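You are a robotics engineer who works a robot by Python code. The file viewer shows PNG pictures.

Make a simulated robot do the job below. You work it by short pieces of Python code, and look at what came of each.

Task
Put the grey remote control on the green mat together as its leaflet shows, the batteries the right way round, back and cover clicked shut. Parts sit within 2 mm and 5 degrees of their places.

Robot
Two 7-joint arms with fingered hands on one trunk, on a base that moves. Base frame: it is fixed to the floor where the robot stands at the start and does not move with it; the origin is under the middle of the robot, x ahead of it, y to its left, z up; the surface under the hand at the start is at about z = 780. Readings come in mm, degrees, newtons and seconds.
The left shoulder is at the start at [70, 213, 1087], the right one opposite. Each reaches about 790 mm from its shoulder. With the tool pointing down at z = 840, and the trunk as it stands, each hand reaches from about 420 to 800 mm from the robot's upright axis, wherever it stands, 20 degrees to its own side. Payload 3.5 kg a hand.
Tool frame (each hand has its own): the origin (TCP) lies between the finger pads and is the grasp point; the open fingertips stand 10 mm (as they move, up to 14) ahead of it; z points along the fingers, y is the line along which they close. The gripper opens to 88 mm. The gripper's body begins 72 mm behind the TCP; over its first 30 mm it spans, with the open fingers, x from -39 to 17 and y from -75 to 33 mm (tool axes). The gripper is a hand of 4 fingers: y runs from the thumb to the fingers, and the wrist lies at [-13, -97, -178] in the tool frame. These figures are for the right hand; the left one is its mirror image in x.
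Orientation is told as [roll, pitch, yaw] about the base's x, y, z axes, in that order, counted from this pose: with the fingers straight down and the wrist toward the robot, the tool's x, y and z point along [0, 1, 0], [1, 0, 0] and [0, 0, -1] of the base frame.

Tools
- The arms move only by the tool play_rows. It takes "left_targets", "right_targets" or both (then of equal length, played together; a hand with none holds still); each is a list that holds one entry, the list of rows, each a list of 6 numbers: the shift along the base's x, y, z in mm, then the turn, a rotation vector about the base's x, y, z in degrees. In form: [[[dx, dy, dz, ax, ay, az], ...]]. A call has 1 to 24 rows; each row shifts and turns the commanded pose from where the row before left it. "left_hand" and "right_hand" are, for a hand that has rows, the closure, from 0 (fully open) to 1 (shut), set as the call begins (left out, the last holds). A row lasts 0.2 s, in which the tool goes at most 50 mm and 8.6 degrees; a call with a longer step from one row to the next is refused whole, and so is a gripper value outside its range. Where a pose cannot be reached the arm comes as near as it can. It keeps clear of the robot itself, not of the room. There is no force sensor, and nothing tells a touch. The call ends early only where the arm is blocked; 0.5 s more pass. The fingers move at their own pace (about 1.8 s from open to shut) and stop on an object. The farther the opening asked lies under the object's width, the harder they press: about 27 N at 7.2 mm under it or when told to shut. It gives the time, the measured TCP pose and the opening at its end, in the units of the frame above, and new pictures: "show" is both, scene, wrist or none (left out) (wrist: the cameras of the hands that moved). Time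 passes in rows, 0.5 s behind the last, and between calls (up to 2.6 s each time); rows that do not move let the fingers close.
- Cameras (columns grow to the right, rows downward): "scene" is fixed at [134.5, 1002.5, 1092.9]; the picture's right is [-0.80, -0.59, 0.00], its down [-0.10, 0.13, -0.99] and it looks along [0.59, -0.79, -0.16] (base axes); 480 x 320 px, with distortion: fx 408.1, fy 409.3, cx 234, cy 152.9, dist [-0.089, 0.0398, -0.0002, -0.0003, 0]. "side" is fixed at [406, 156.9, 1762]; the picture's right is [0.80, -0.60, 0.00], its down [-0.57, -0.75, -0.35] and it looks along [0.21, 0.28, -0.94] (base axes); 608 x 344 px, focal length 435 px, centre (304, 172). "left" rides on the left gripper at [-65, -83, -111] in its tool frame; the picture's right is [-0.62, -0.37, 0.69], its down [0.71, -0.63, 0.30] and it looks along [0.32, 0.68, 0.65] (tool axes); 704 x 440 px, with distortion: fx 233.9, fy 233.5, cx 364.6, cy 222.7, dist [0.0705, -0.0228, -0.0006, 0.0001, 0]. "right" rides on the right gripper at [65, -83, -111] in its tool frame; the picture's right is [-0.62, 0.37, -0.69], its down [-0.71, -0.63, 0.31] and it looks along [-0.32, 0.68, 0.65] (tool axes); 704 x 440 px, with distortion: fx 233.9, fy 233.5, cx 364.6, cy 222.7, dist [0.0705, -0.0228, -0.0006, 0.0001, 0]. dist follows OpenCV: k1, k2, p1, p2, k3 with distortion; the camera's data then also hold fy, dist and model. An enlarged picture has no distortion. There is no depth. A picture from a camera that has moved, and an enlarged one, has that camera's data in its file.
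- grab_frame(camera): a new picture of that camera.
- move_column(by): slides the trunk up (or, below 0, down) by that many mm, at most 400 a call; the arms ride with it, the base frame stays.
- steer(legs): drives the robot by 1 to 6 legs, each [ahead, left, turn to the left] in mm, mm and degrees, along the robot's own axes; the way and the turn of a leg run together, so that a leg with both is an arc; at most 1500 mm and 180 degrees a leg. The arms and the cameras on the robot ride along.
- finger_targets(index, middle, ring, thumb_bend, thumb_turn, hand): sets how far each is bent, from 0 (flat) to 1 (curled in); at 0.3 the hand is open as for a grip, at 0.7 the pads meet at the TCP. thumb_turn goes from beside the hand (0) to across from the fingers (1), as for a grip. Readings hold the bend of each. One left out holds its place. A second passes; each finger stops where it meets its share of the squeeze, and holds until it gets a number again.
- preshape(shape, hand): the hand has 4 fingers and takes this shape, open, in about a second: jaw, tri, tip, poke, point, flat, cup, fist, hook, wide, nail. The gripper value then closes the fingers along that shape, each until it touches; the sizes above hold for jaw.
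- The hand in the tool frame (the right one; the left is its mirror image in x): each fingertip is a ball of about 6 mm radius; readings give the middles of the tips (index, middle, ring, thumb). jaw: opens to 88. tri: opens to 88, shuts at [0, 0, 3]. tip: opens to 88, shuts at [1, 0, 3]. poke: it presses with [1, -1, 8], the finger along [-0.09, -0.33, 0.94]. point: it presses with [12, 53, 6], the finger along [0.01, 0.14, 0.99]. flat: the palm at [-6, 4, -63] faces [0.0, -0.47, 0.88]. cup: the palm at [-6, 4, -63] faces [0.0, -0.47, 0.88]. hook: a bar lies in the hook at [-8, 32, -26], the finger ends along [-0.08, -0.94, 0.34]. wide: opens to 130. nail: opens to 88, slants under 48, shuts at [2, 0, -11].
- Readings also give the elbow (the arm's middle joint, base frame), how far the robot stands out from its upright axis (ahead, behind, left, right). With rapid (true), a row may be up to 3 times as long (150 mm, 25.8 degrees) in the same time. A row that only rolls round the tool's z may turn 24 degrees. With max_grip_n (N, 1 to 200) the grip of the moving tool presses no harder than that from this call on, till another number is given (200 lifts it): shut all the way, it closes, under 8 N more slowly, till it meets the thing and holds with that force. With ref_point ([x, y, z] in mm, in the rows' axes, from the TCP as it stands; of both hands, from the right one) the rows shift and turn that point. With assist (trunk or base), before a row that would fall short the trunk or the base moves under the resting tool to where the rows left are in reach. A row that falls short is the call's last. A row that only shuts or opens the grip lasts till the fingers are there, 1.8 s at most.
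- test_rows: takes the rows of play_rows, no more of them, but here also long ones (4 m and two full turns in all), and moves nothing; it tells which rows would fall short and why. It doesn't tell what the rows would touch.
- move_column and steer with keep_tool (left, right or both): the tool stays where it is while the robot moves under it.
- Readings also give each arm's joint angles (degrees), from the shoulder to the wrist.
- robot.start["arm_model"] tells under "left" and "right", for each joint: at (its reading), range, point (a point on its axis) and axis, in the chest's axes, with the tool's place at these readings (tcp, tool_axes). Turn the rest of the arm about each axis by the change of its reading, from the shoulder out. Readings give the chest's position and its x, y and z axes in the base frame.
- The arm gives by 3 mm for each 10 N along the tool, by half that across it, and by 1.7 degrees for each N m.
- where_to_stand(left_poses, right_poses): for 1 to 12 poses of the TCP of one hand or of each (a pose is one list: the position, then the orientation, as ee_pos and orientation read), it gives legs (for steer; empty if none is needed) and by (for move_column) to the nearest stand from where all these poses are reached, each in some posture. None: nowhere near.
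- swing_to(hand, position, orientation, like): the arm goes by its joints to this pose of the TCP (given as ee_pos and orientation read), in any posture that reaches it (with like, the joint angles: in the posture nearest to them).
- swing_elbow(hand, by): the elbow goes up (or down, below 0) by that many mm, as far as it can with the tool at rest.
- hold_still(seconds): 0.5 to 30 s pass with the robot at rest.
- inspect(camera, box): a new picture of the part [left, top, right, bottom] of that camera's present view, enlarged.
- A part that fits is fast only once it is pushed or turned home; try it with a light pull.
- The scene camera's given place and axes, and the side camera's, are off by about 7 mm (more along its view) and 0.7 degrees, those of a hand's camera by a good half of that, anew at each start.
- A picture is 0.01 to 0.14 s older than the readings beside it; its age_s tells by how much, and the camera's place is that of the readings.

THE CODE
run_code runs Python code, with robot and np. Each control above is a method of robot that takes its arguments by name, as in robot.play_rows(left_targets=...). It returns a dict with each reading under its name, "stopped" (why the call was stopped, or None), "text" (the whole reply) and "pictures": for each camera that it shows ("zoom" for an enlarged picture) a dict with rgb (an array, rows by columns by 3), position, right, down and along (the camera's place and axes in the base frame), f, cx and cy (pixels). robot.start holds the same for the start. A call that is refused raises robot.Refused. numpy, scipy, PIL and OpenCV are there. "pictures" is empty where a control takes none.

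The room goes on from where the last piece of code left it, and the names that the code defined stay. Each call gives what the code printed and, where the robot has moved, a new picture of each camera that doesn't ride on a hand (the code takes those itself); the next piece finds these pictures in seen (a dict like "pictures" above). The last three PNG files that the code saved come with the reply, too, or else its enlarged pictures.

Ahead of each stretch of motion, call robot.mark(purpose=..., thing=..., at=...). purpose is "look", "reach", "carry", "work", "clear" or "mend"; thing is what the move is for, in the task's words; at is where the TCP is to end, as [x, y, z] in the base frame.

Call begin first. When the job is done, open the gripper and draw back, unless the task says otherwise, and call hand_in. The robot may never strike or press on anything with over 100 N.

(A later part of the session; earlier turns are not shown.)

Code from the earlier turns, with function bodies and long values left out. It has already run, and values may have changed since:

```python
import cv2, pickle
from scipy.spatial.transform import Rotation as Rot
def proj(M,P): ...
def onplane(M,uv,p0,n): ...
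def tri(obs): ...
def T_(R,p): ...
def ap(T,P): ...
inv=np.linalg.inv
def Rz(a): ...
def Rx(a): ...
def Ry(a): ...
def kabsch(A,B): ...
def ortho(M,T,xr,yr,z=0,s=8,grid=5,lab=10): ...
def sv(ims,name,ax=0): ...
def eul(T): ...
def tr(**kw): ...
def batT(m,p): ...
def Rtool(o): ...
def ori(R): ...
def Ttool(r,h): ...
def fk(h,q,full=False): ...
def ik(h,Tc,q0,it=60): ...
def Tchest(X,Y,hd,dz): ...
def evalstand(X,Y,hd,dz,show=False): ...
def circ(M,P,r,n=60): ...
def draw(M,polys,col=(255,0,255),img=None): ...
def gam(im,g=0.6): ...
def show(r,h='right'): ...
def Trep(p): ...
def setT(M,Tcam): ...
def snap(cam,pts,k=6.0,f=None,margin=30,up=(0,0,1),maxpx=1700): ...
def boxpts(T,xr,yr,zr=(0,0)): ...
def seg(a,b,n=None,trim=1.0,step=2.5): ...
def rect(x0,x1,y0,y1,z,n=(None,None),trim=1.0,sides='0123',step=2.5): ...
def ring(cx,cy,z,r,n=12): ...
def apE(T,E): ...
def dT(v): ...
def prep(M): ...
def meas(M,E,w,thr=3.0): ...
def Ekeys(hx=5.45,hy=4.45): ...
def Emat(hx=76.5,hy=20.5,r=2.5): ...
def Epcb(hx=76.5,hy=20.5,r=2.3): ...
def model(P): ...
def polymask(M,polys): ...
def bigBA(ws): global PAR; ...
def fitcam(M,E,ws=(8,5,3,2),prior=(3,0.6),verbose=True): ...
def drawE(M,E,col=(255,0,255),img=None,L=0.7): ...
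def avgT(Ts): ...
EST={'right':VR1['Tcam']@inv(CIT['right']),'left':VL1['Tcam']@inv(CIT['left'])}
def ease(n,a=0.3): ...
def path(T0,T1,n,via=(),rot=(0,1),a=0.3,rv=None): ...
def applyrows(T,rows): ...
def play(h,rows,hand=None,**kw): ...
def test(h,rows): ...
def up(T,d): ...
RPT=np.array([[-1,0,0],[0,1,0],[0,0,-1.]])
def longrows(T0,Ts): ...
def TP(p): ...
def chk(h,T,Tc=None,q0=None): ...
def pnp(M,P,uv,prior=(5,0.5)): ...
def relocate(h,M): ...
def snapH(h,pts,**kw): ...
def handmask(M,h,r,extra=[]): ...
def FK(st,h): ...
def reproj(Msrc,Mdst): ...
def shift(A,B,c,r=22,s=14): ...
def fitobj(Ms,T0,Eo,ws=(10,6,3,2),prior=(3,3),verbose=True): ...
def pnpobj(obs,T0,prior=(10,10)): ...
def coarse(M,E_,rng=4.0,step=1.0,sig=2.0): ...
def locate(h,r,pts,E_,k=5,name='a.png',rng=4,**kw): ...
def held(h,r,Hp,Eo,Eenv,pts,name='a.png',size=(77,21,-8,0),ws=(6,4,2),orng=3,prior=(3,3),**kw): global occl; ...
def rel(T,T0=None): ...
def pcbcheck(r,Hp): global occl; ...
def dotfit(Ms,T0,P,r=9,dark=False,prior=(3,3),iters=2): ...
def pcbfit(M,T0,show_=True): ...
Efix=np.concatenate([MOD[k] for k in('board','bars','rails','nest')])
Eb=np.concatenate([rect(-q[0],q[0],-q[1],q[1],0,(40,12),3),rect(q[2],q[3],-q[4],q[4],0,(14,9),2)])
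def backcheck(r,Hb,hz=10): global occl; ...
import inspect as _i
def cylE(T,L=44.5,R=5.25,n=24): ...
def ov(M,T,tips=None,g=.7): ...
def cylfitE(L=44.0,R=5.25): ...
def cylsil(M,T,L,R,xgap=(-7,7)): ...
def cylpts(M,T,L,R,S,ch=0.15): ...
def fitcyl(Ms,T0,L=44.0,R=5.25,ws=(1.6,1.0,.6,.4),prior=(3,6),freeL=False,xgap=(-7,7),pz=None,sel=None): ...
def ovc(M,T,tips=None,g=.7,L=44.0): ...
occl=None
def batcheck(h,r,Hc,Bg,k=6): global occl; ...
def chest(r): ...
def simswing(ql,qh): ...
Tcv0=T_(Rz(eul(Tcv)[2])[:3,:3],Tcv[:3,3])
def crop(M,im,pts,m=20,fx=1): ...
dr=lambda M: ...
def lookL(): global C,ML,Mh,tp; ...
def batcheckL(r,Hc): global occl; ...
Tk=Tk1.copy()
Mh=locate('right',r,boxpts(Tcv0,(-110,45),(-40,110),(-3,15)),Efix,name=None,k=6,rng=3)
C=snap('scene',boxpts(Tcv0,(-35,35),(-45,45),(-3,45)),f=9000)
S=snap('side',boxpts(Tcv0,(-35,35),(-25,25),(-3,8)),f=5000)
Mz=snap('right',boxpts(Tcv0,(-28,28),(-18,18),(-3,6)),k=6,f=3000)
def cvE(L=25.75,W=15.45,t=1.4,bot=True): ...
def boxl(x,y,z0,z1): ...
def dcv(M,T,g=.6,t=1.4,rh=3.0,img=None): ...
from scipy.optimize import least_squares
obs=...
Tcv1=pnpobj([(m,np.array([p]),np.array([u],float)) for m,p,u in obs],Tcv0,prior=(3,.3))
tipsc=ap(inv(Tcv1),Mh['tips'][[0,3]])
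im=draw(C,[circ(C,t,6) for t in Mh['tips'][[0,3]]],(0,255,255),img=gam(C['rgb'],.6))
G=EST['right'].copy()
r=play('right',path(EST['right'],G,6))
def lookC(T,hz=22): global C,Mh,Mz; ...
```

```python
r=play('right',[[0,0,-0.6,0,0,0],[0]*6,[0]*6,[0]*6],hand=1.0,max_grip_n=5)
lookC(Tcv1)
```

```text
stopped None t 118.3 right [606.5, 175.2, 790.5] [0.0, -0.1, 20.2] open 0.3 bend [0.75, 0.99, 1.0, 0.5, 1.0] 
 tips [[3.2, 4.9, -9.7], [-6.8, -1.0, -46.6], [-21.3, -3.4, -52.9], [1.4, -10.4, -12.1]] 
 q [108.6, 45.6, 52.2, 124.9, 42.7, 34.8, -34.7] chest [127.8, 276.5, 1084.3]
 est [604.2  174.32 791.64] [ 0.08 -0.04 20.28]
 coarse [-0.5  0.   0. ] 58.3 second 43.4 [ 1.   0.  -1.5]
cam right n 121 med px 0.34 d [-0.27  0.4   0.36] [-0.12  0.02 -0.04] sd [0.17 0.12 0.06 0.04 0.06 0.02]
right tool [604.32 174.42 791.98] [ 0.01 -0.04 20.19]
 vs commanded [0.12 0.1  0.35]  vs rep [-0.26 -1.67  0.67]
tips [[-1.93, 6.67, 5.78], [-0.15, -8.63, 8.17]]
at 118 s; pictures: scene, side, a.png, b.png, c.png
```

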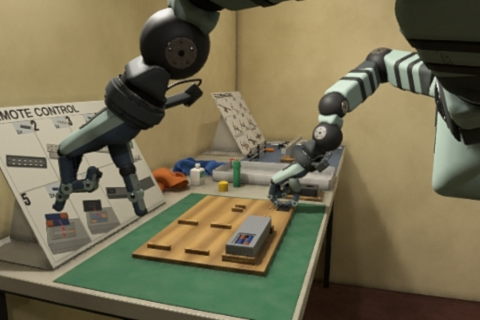

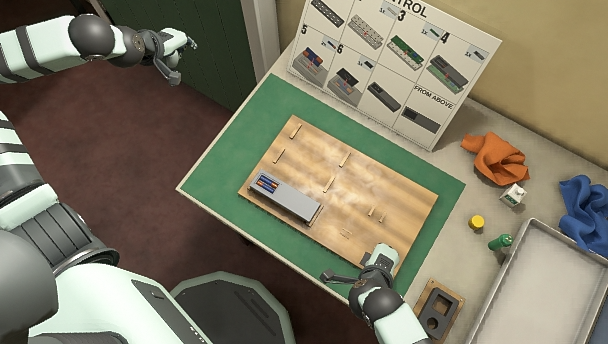

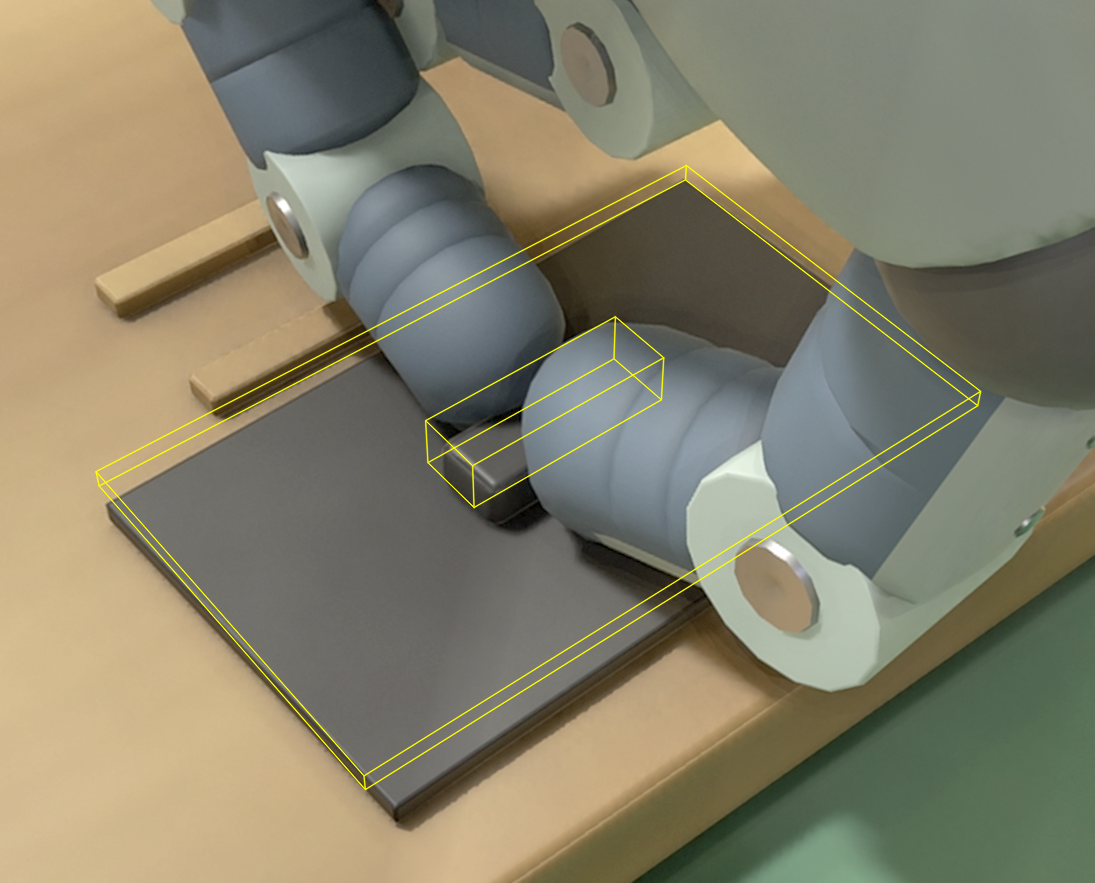

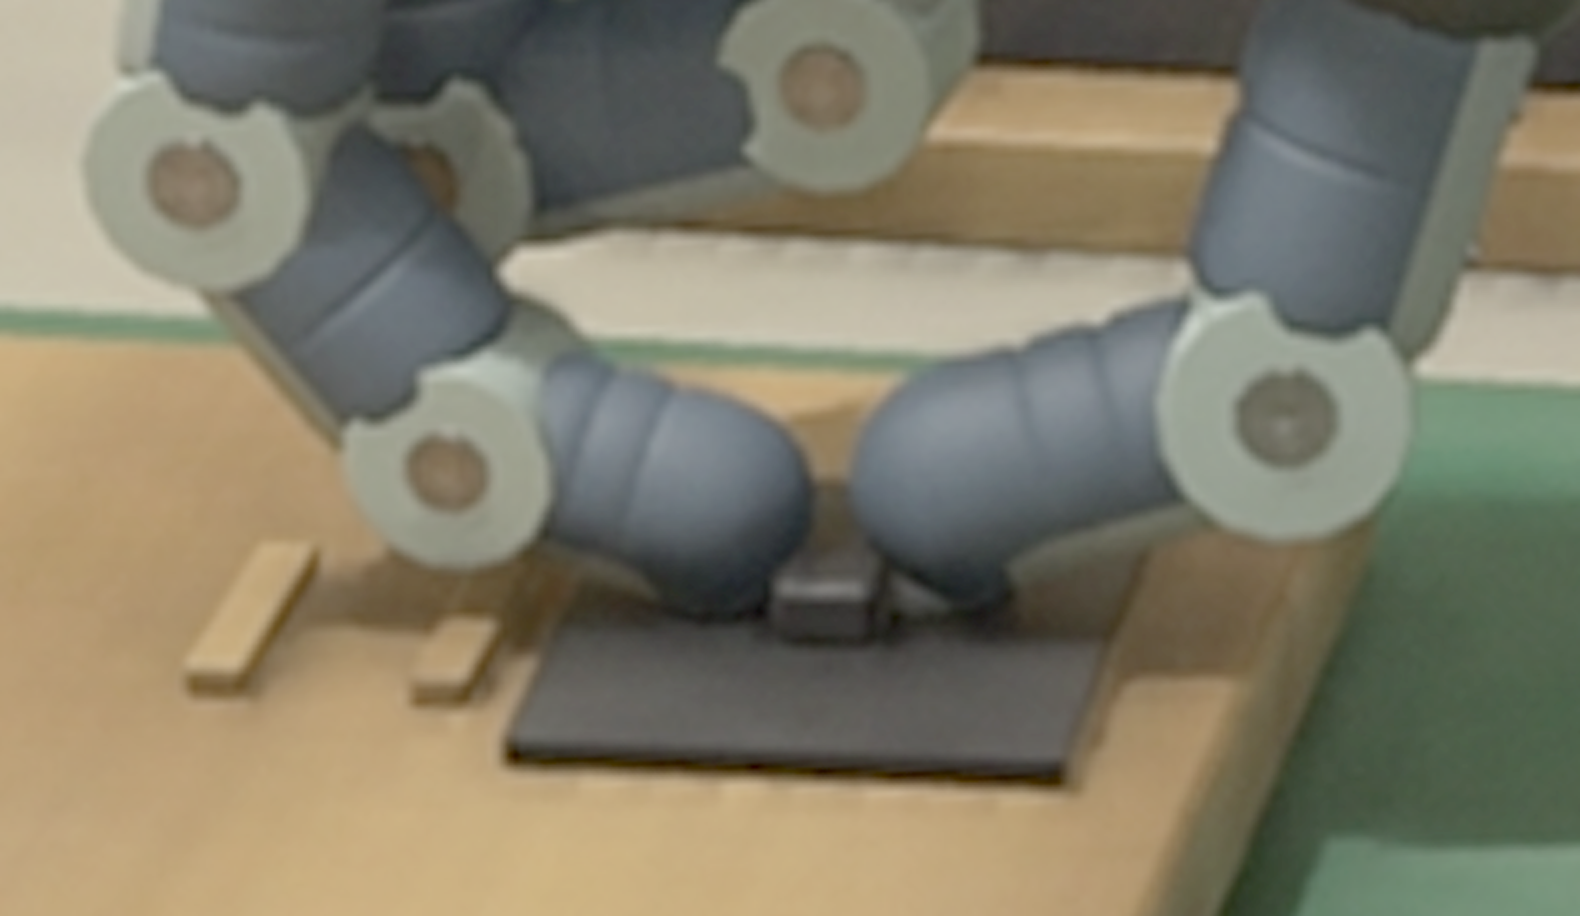

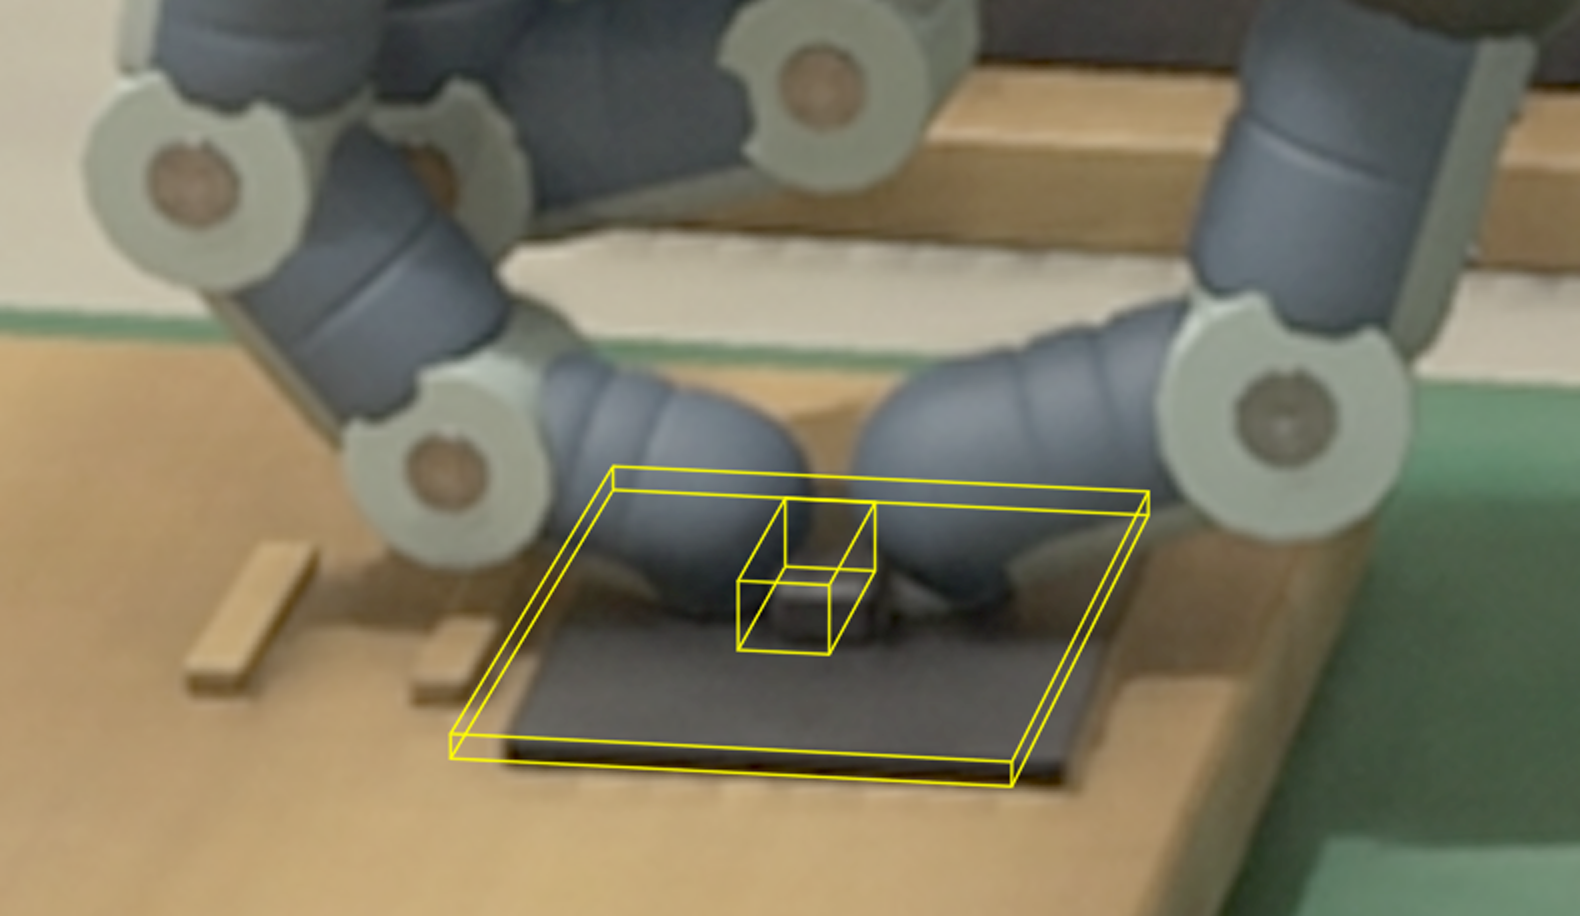

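```python
Gcov=Tk@T_(RPT,[-47.1+2,2.5,-4.5])
robot.mark(purpose='carry',thing='battery cover',at=(Gcov[:3,3]+[2,1.5,-1.3]).round(1).tolist())
r=play('right',[[0,0,3,0,0,0],[0,0,5,0,0,0]])
Tcv2=Tcv1@T_(Rz(2.8)[:3,:3],[0,-1.7,8])
lookC(Tcv2,20)
sv(gam(Mz['rgb'],.6),'a.png')
```

```text
stopped None t 119.2 right [604.8, 173.6, 796.5] [0.0, 0.0, 20.2] open 0.0 bend [0.75, 0.99, 1.0, 0.5, 1.0] 
 tips [[3.2, 4.9, -9.7], [-6.8, -1.0, -46.6], [-21.3, -3.4, -52.9], [2.2, -9.3, -11.2]] 
 q [108.1, 46.5, 53.9, 125.2, 44.2, 34.6, -34.7] chest [128.3, 276.9, 1088.0]
 est [604.32 174.42 799.98] [ 0.01 -0.04 20.19]
 coarse [1.  1.5 1.5] 57.8 second 47.5 [2.5 1.5 0. ]
cam right n 128 med px 0.31 d [ 0.09 -0.12 -0.03] [ 0.09 -0.02 -0.07] sd [0.19 0.12 0.09 0.04 0.06 0.02]
right tool [603.51 173.01 798.48] [ 0.04 -0.07 20.24]
 vs commanded [-0.81 -1.41 -1.5 ]  vs rep [-1.32 -1.43  0.66]
tips [[-0.55, 7.16, 4.29], [-0.25, -7.08, 5.77]]
at 119 s; pictures: scene, side, b.png, c.png, a.png
```

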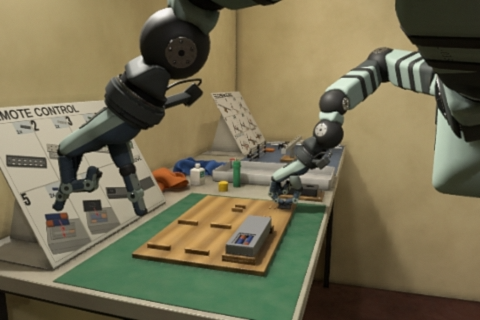

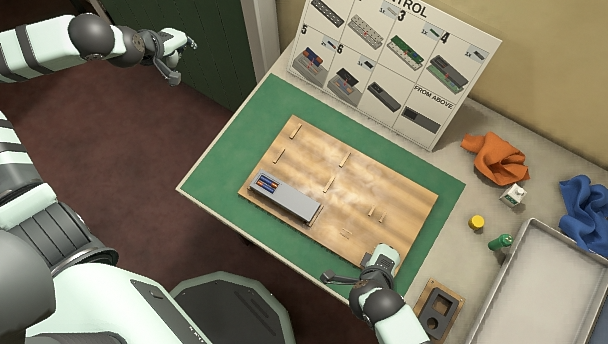

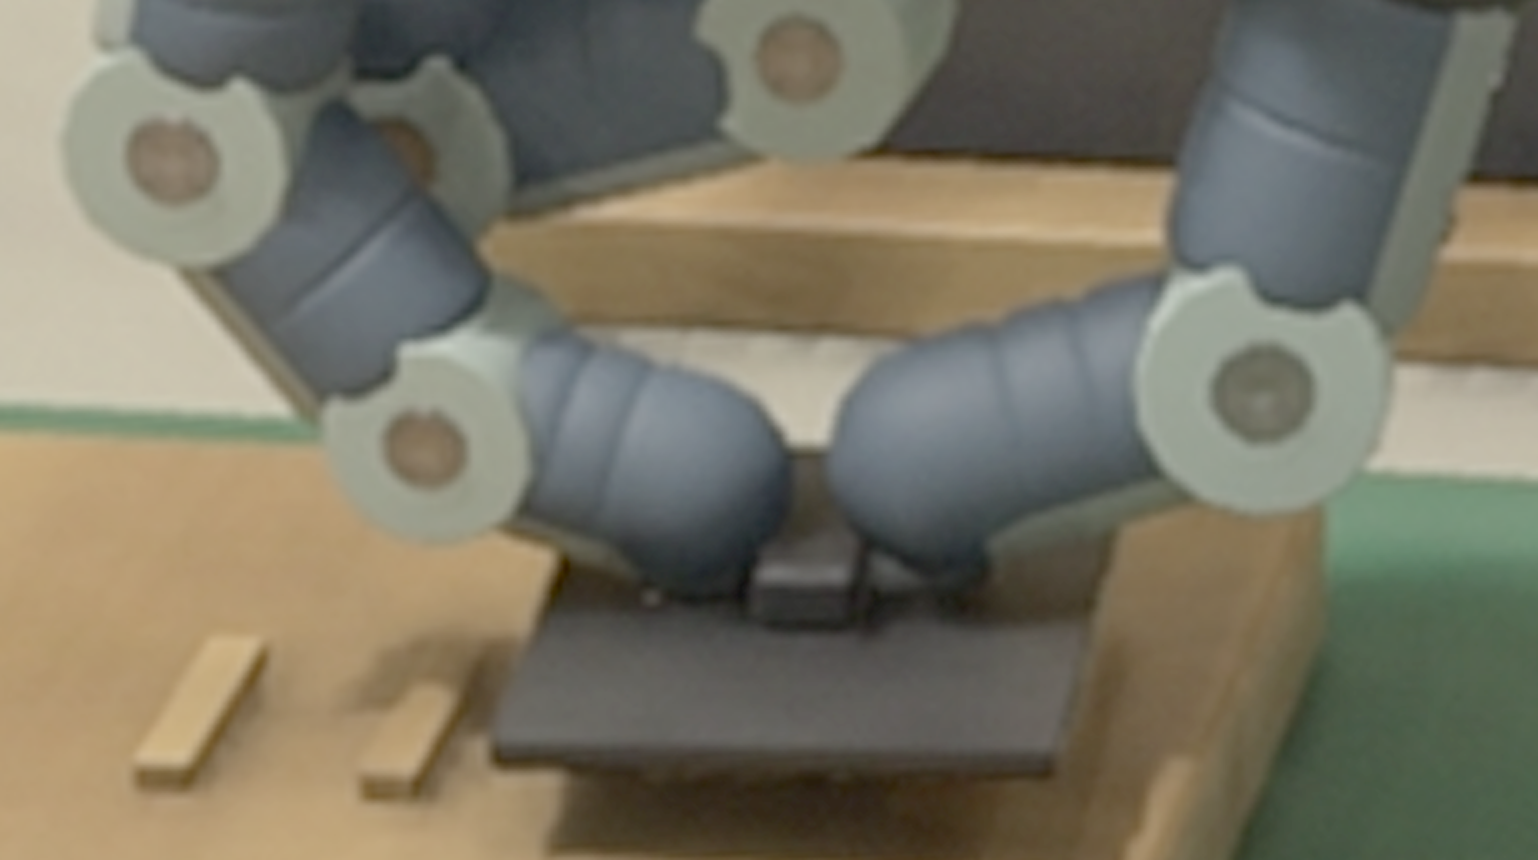

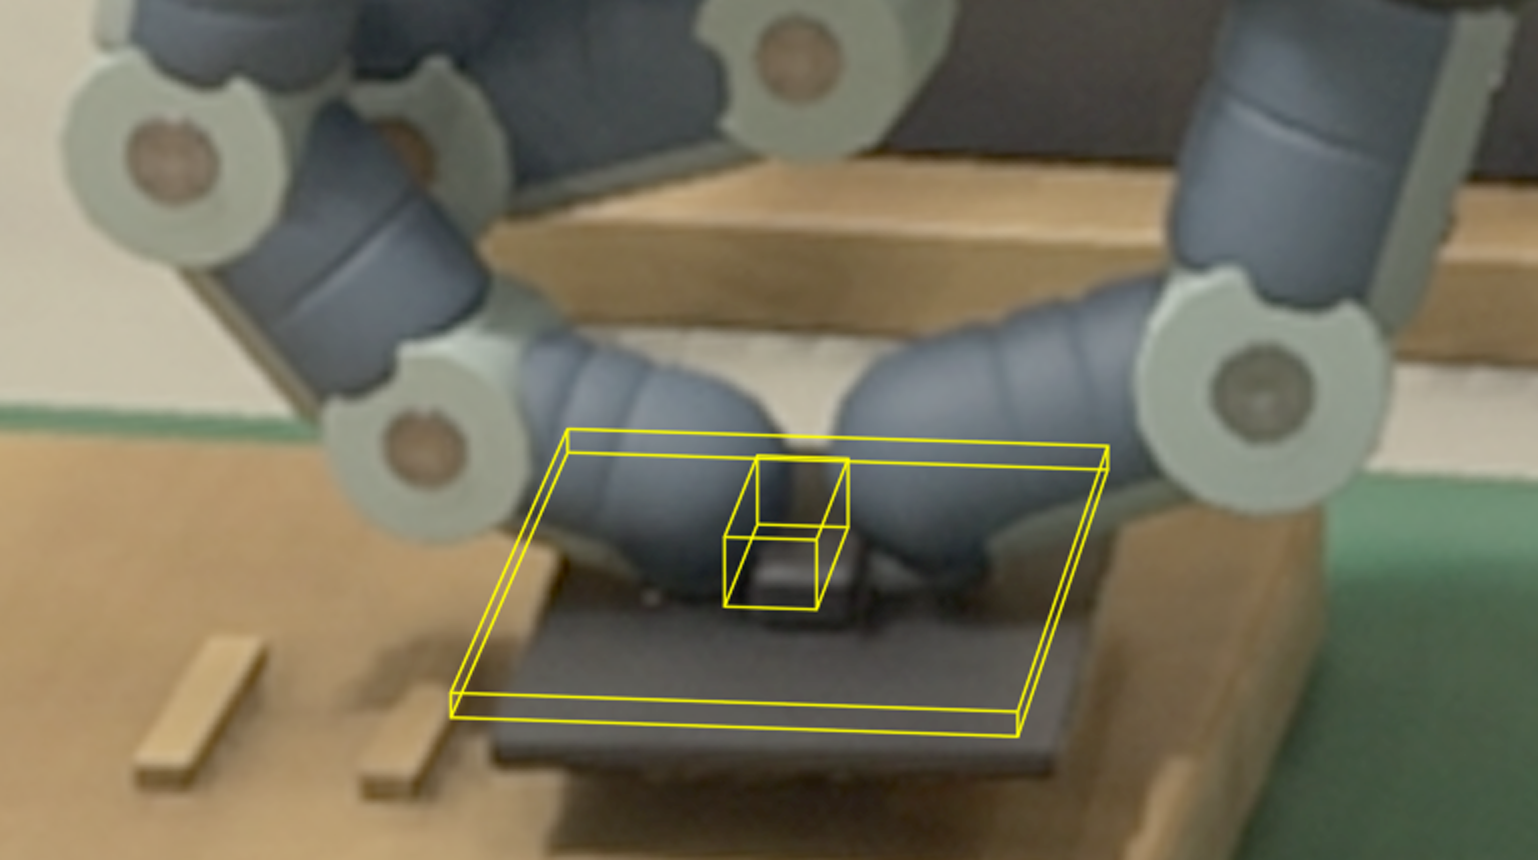

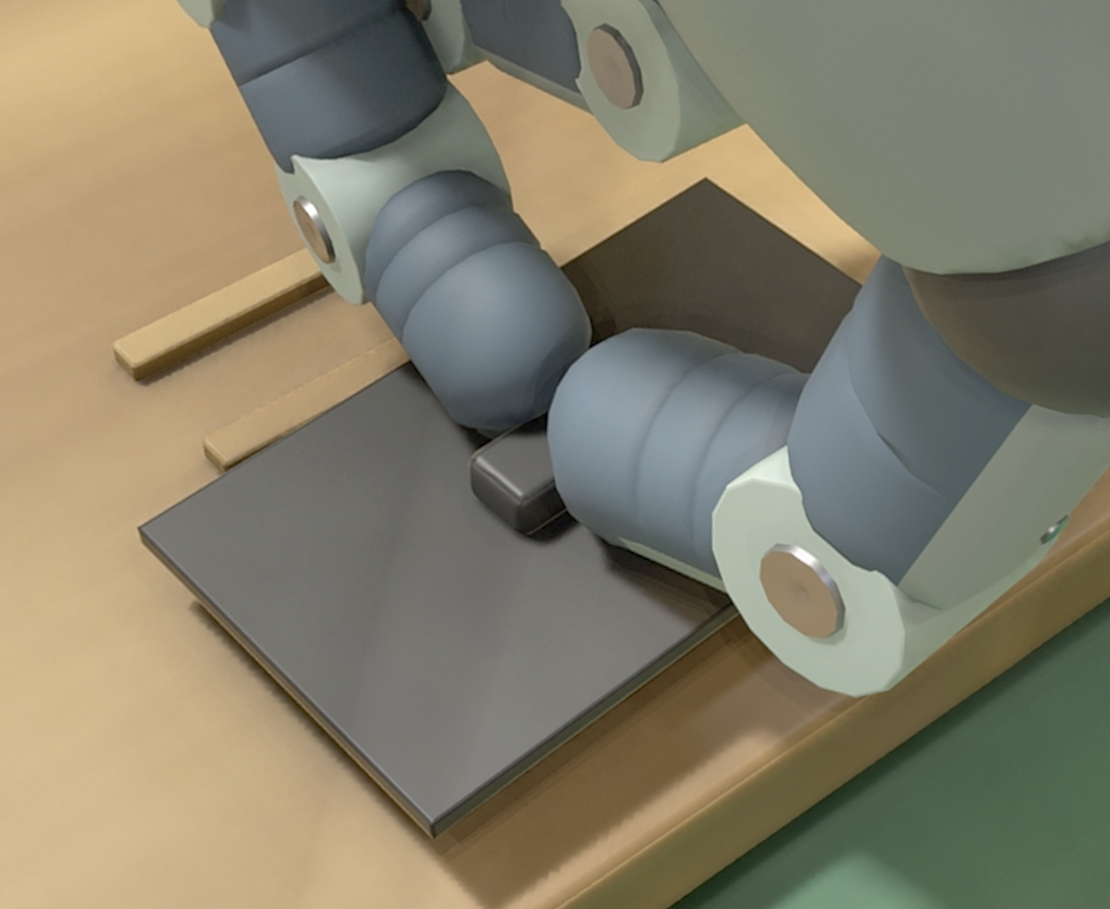

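```python
def cvmodel(M,T,t=1.3,L=25.7,W=15.4):
    c=ap(inv(T),M['Tcam'][:3,3][None])[0]
    z=lambda vis:-t if vis else 0
    return np.concatenate([rect(-L,L,-W,W,z(c[1]<-W),sides='0',step=1.5),rect(-L,L,-W,W,z(c[0]>L),sides='1',step=1.5),rect(-L,L,-W,W,z(c[1]>W),sides='2',step=1.5),rect(-L,L,-W,W,z(c[0]<-L),sides='3',step=1.5)])
def fitcv(Ms,T0,ws=(8,5,3),prior=(3,4)):
    x=np.zeros(6)
    for w in ws:
        Es=[cvmodel(M,T0@dT(x)) for M in Ms]
        ms=[meas(M,apE(T0@dT(x),E),w) for M,E in zip(Ms,Es)]
        def rs(x):
            return np.concatenate([((proj(M,ap(T0@dT(x),E[wt>0,:3]))-q[wt>0])*n[wt>0]).sum(1)*wt[wt>0]/max(.5,w/4) for M,E,(q,n,wt) in zip(Ms,Es,ms)]+[x[:3]/prior[0],x[3:]/prior[1]])
        s=least_squares(rs,x,loss='cauchy');x=s.x
    print('cv n',[int((m[2]>0).sum()) for m in ms],'med',round(np.median(abs(s.fun)),2),'d',x,'sd',np.sqrt(np.diag(inv(s.jac.T@s.jac))))
    return T0@dT(x)
obs=[(Mz,[-25.75,15.45,0],(138,527)),(Mz,[-25.75,-15.45,0],(432,822)),(Mz,[25.75,15.45,0],(706,178)),(C,[-25.75,15.45,0],(492/2,745/2)),(C,[-25.75,-15.45,0],(1055/2,752/2))]
Tc=pnpobj([(m,np.array([p]),np.array([u],float)) for m,p,u in obs],Tcv2,prior=(5,8))
handmask(Mz,'right',r)
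Tc=fitcv([Mz,C],Tc,ws=(5,3))
Hv=inv(EST['right'])@Tc
def pH(H): print('in hand',H[:3,3],Rot.from_matrix(RPT.T@H[:3,:3]).as_euler('xyz',degrees=True))
pH(Hv);Mz0=Mz;C0=C;Tc0=Tc.copy()
sv(dcv(Mz,Tc,rh=4),'a.png');sv(cv2.resize(dcv(C,Tc,rh=4),None,fx=2,fy=2,interpolation=cv2.INTER_CUBIC),'b.png')
r=robot.hold_still(seconds=1.0);show(r)
Mz=snap('right',boxpts(Tcv2,(-28,28),(-18,18),(-3,10)),k=6,f=2200);setT(Mz,Mh['Tcam']);handmask(Mz,'right',r)
C=snap('scene',boxpts(Tcv2,(-30,30),(-36,36),(-3,20)),f=9000)
Tc=fitcv([Mz,C],Tc,ws=(8,5,3));pH(inv(EST['right'])@Tc)
sv(dcv(Mz,Tc0,rh=4),'c.png')
```

```text
pnpobj [ 0.68 -1.66 -1.81 -0.95 -1.94  0.61] 2.1047171854675355
cv n [50, 41] med 0.49 d [-0.25 -0.13  0.14  0.72 -0.35 -0.18] sd [0.05 0.07 0.09 0.14 0.14 0.1 ]
in hand [ 1.79 -4.   -3.75] [-0.31 -2.23  3.24]
stopped None t 120.2 right [605.1, 173.9, 796.9] [0.0, 0.0, 20.2] open 0.0 bend [0.75, 0.99, 1.0, 0.5, 1.0] 
 tips [[3.2, 4.9, -9.7], [-6.8, -1.0, -46.6], [-21.3, -3.4, -52.9], [2.2, -9.3, -11.2]] 
 q [108.2, 46.5, 53.9, 125.2, 44.2, 34.5, -34.7] chest [128.4, 276.9, 1087.9]
cv n [50, 40] med 0.46 d [ 0.21  0.41 -0.84  0.88  0.58  0.31] sd [0.04 0.07 0.14 0.12 0.25 0.1 ]
in hand [ 1.56 -3.58 -2.91] [ 0.55 -1.65  3.55]
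at 120 s; pictures: scene, side, a.png, b.png, c.png
```

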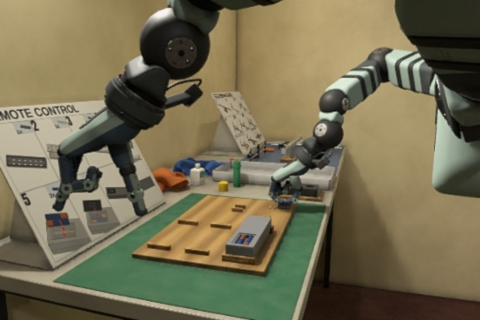

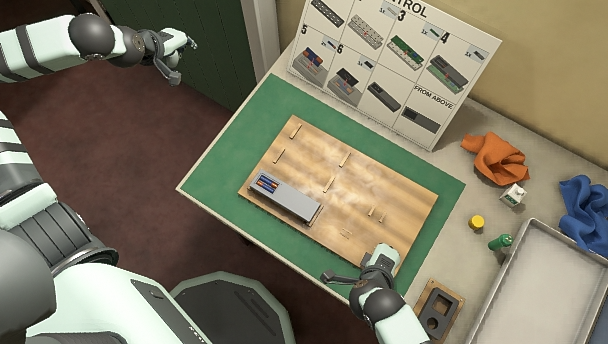

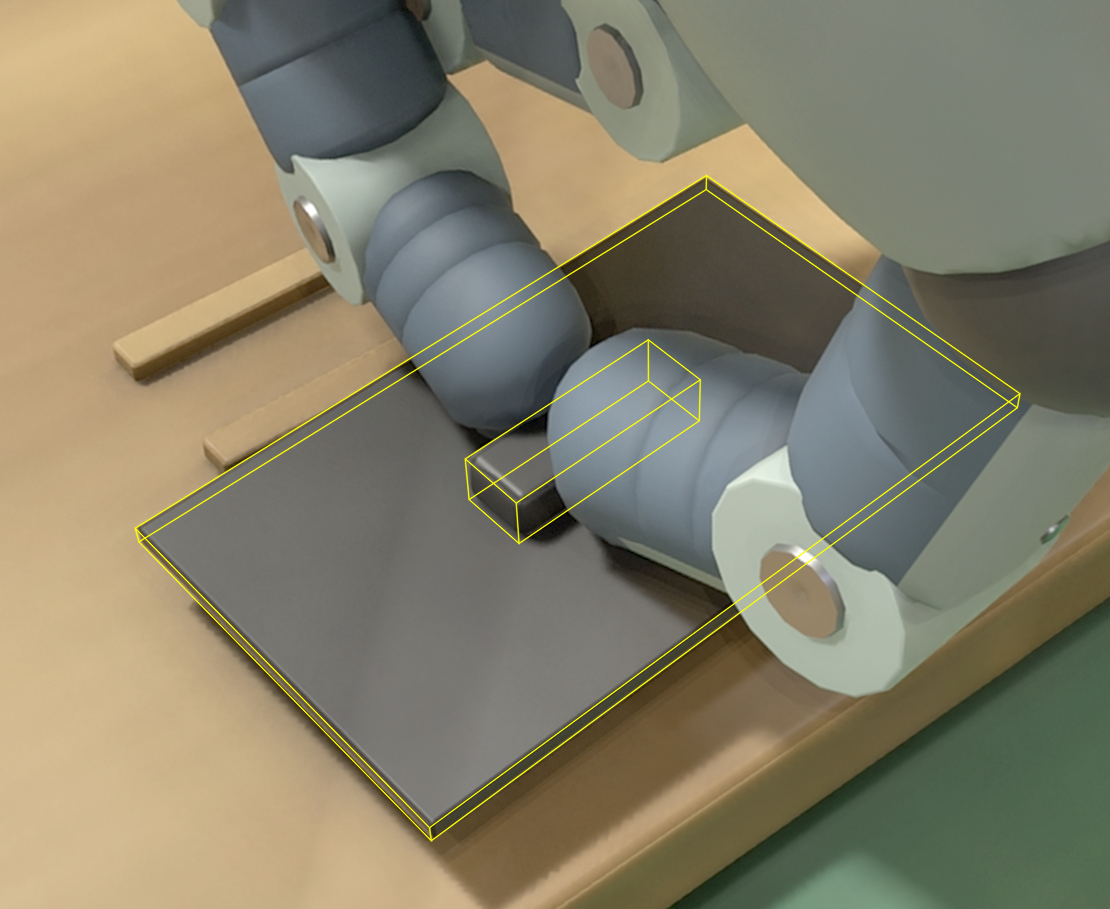

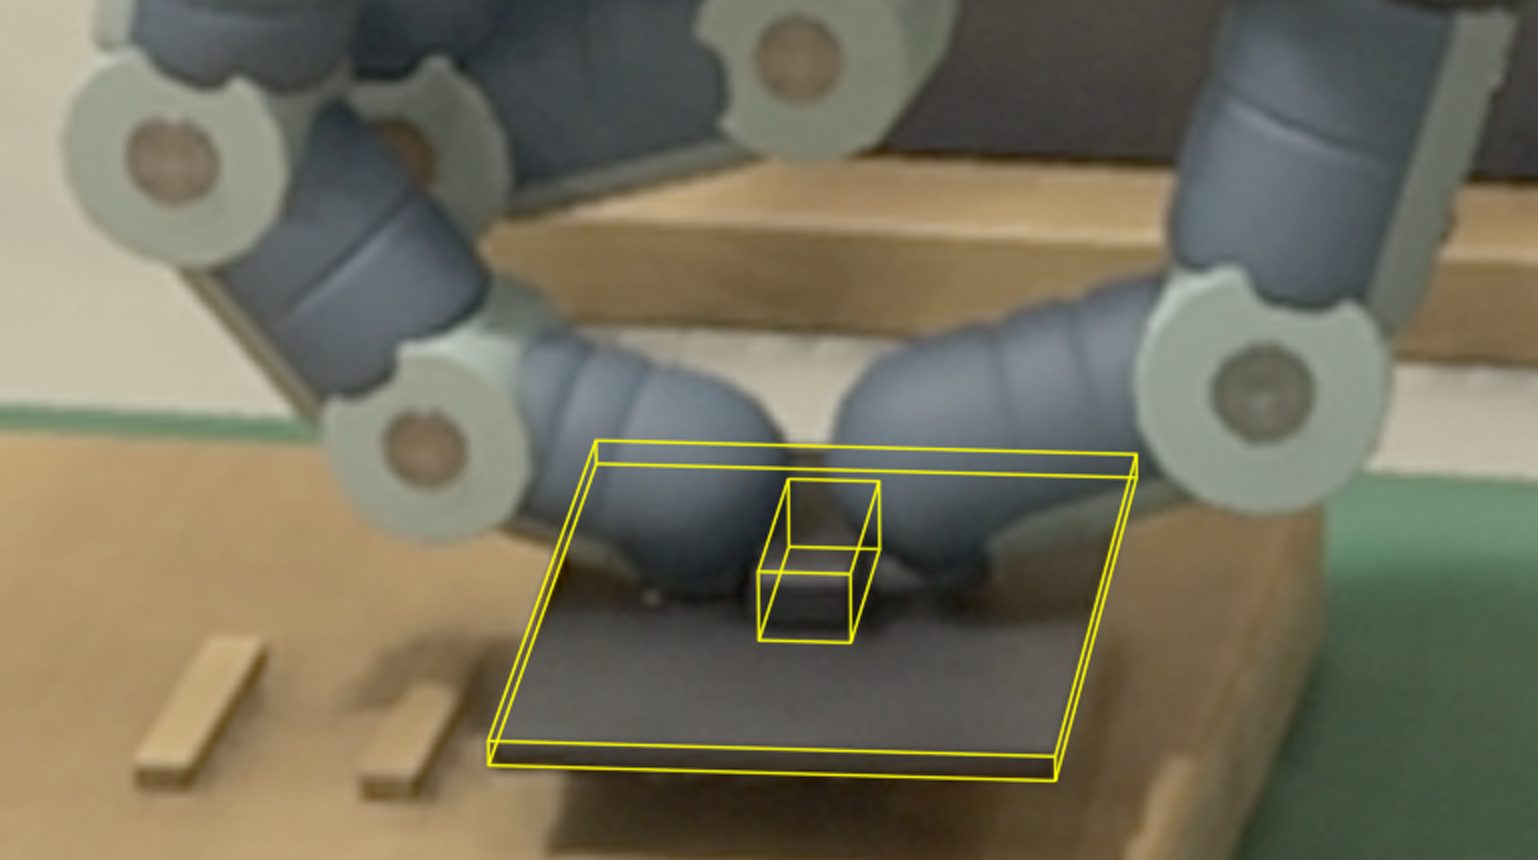

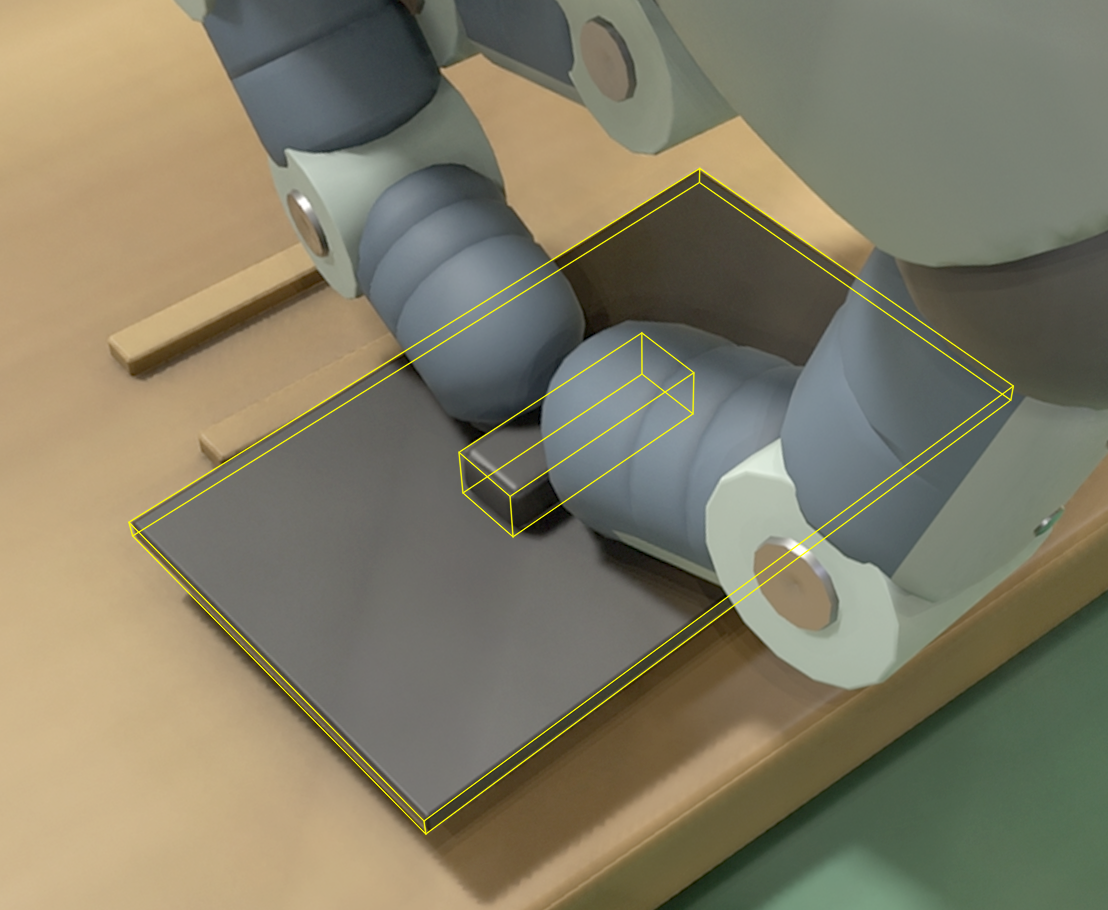

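```python
Hv=T_(RPT@Rot.from_euler('xyz',[0,-2.0,3.2],degrees=True).as_matrix(),[1.75,-3.9,-3.7])
Vg=Tk@T_(np.eye(3),[-47.1,0,0])
G=Vg@inv(Hv);Gh=up(G,8);print(G[:3,3],ori(G[:3,:3]))
T0=EST['right']
rows=path(T0,Gh,14,via=[T0[:3,3]+[0,0,62],T0[:3,3]+[-12,50,55],Gh[:3,3]+[12,-45,22]],rot=(.2,.9))
P=T0[:3,3]+np.cumsum(rows[:,:3],0);print(ap(inv(Tk),P).round(0).tolist())
test('right',rows)
robot.mark(purpose='carry',thing='battery cover',at=(G[:3,3]+[2,1.5,-1.3]).round(1).tolist())
r=play('right',rows)
def cvcheck(r,Hv,ws=(10,6,4),save=True):
    global occl,Mh,Mz,C
    occl=boxpts(Hv,(-28,28),(-17.5,17.5),(-3,2))
    try: Mh=locate('right',r,boxpts(Tk,(-92,10),(-30,60),(-22,25)),np.r_[Efix,apE(Tk,Eb)],name=None,k=6,rng=3)
    finally: occl=None
    T=EST['right']@Hv
    Mz=snap('right',boxpts(Vg,(-31,31),(-21,21),(-3,ap(inv(Vg),T[:3,3][None])[0,2]+3)),k=6,f=2200)
    setT(Mz,Mh['Tcam']@inv(Mh['Trep'])@Mz['Trep']);handmask(Mz,'right',r)
    C=snap('scene',boxpts(Vg,(-36,32),(-28,28),(-4,24)),f=9000)
    T=fitcv([Mz,C],T,ws=ws,prior=(1,1.5));H=inv(EST['right'])@T;pH(H)
    D=inv(Vg)@T;print('cover rel. recess',D[:3,3],eul(D))
    if save:
        sv(drawE(Mz,apE(Tk,Eb),(0,255,0),img=dcv(Mz,T,rh=4,t=1.3)),'a.png')
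        sv(cv2.resize(drawE(C,apE(Tk,Eb),(0,255,0),img=dcv(C,T,rh=4,t=1.3,g=.8)),None,fx=1.5,fy=1.5,interpolation=cv2.INTER_CUBIC),'b.png')
    return T,H
Tc,Hv2=cvcheck(r,Hv)
```

```text
[523.69 455.04 820.2 ] [ 1.98  0.02 17.58]
[[247.0, -22.0, -21.0], [245.0, -21.0, -11.0], [240.0, -21.0, 2.0], [228.0, -20.0, 13.0], [208.0, -18.0, 20.0], [181.0, -15.0, 24.0], [148.0, -12.0, 25.0], [110.0, -9.0, 25.0], [70.0, -6.0, 23.0], [30.0, -3.0, 19.0], [-5.0, 0.0, 14.0], [-30.0, 2.0, 10.0], [-42.0, 3.0, 6.0], [-45.0, 4.0, 4.0]]
every row is in reach
right fingertips at the last pose, as now bent (base frame): [[529.0, 460.0, 838.0], [527.0, 448.0, 874.0], [529.0, 434.0, 880.0], [516.0, 455.0, 839.0]]
stopped None t 124.0 right [526.5, 456.6, 827.9] [1.7, -0.1, 17.6] open 0.0 bend [0.75, 0.99, 1.0, 0.5, 1.0] 
 tips [[3.2, 4.9, -9.7], [-6.8, -1.0, -46.6], [-21.3, -3.4, -52.9], [2.2, -9.3, -11.2]] 
 q [109.7, -14.9, 68.9, 99.4, 69.0, 21.7, 15.9] chest [128.9, 277.9, 1087.2]
 est [523.69 455.04 828.2 ] [ 1.98  0.02 17.58]
 coarse [-1.  -0.5  0.5] 87.1 second 68.2 [ 0.  -0.5 -1.5]
cam right n 167 med px 0.23 d [0.08 0.23 0.76] [-0.13 -0.08 -0.07] sd [0.07 0.08 0.06 0.02 0.02 0.02]
right tool [524.47 455.57 828.28] [ 1.83 -0.01 17.61]
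 vs commanded [0.79 0.52 0.08]  vs rep [ 0.47 -0.03 -0.2 ]
cv n [40, 61] med 0.49 d [ 0.55  0.09 -0.4  -1.23 -1.15  0.98] sd [0.02 0.1  0.22 0.2  0.49 0.13]
in hand [ 1.2  -3.78 -3.32] [-1.28 -3.14  4.19]
cover rel. recess [0.33 1.02 7.67] [-1.22 -1.3   1.03]
at 124 s; pictures: scene, side, a.png, b.png
```

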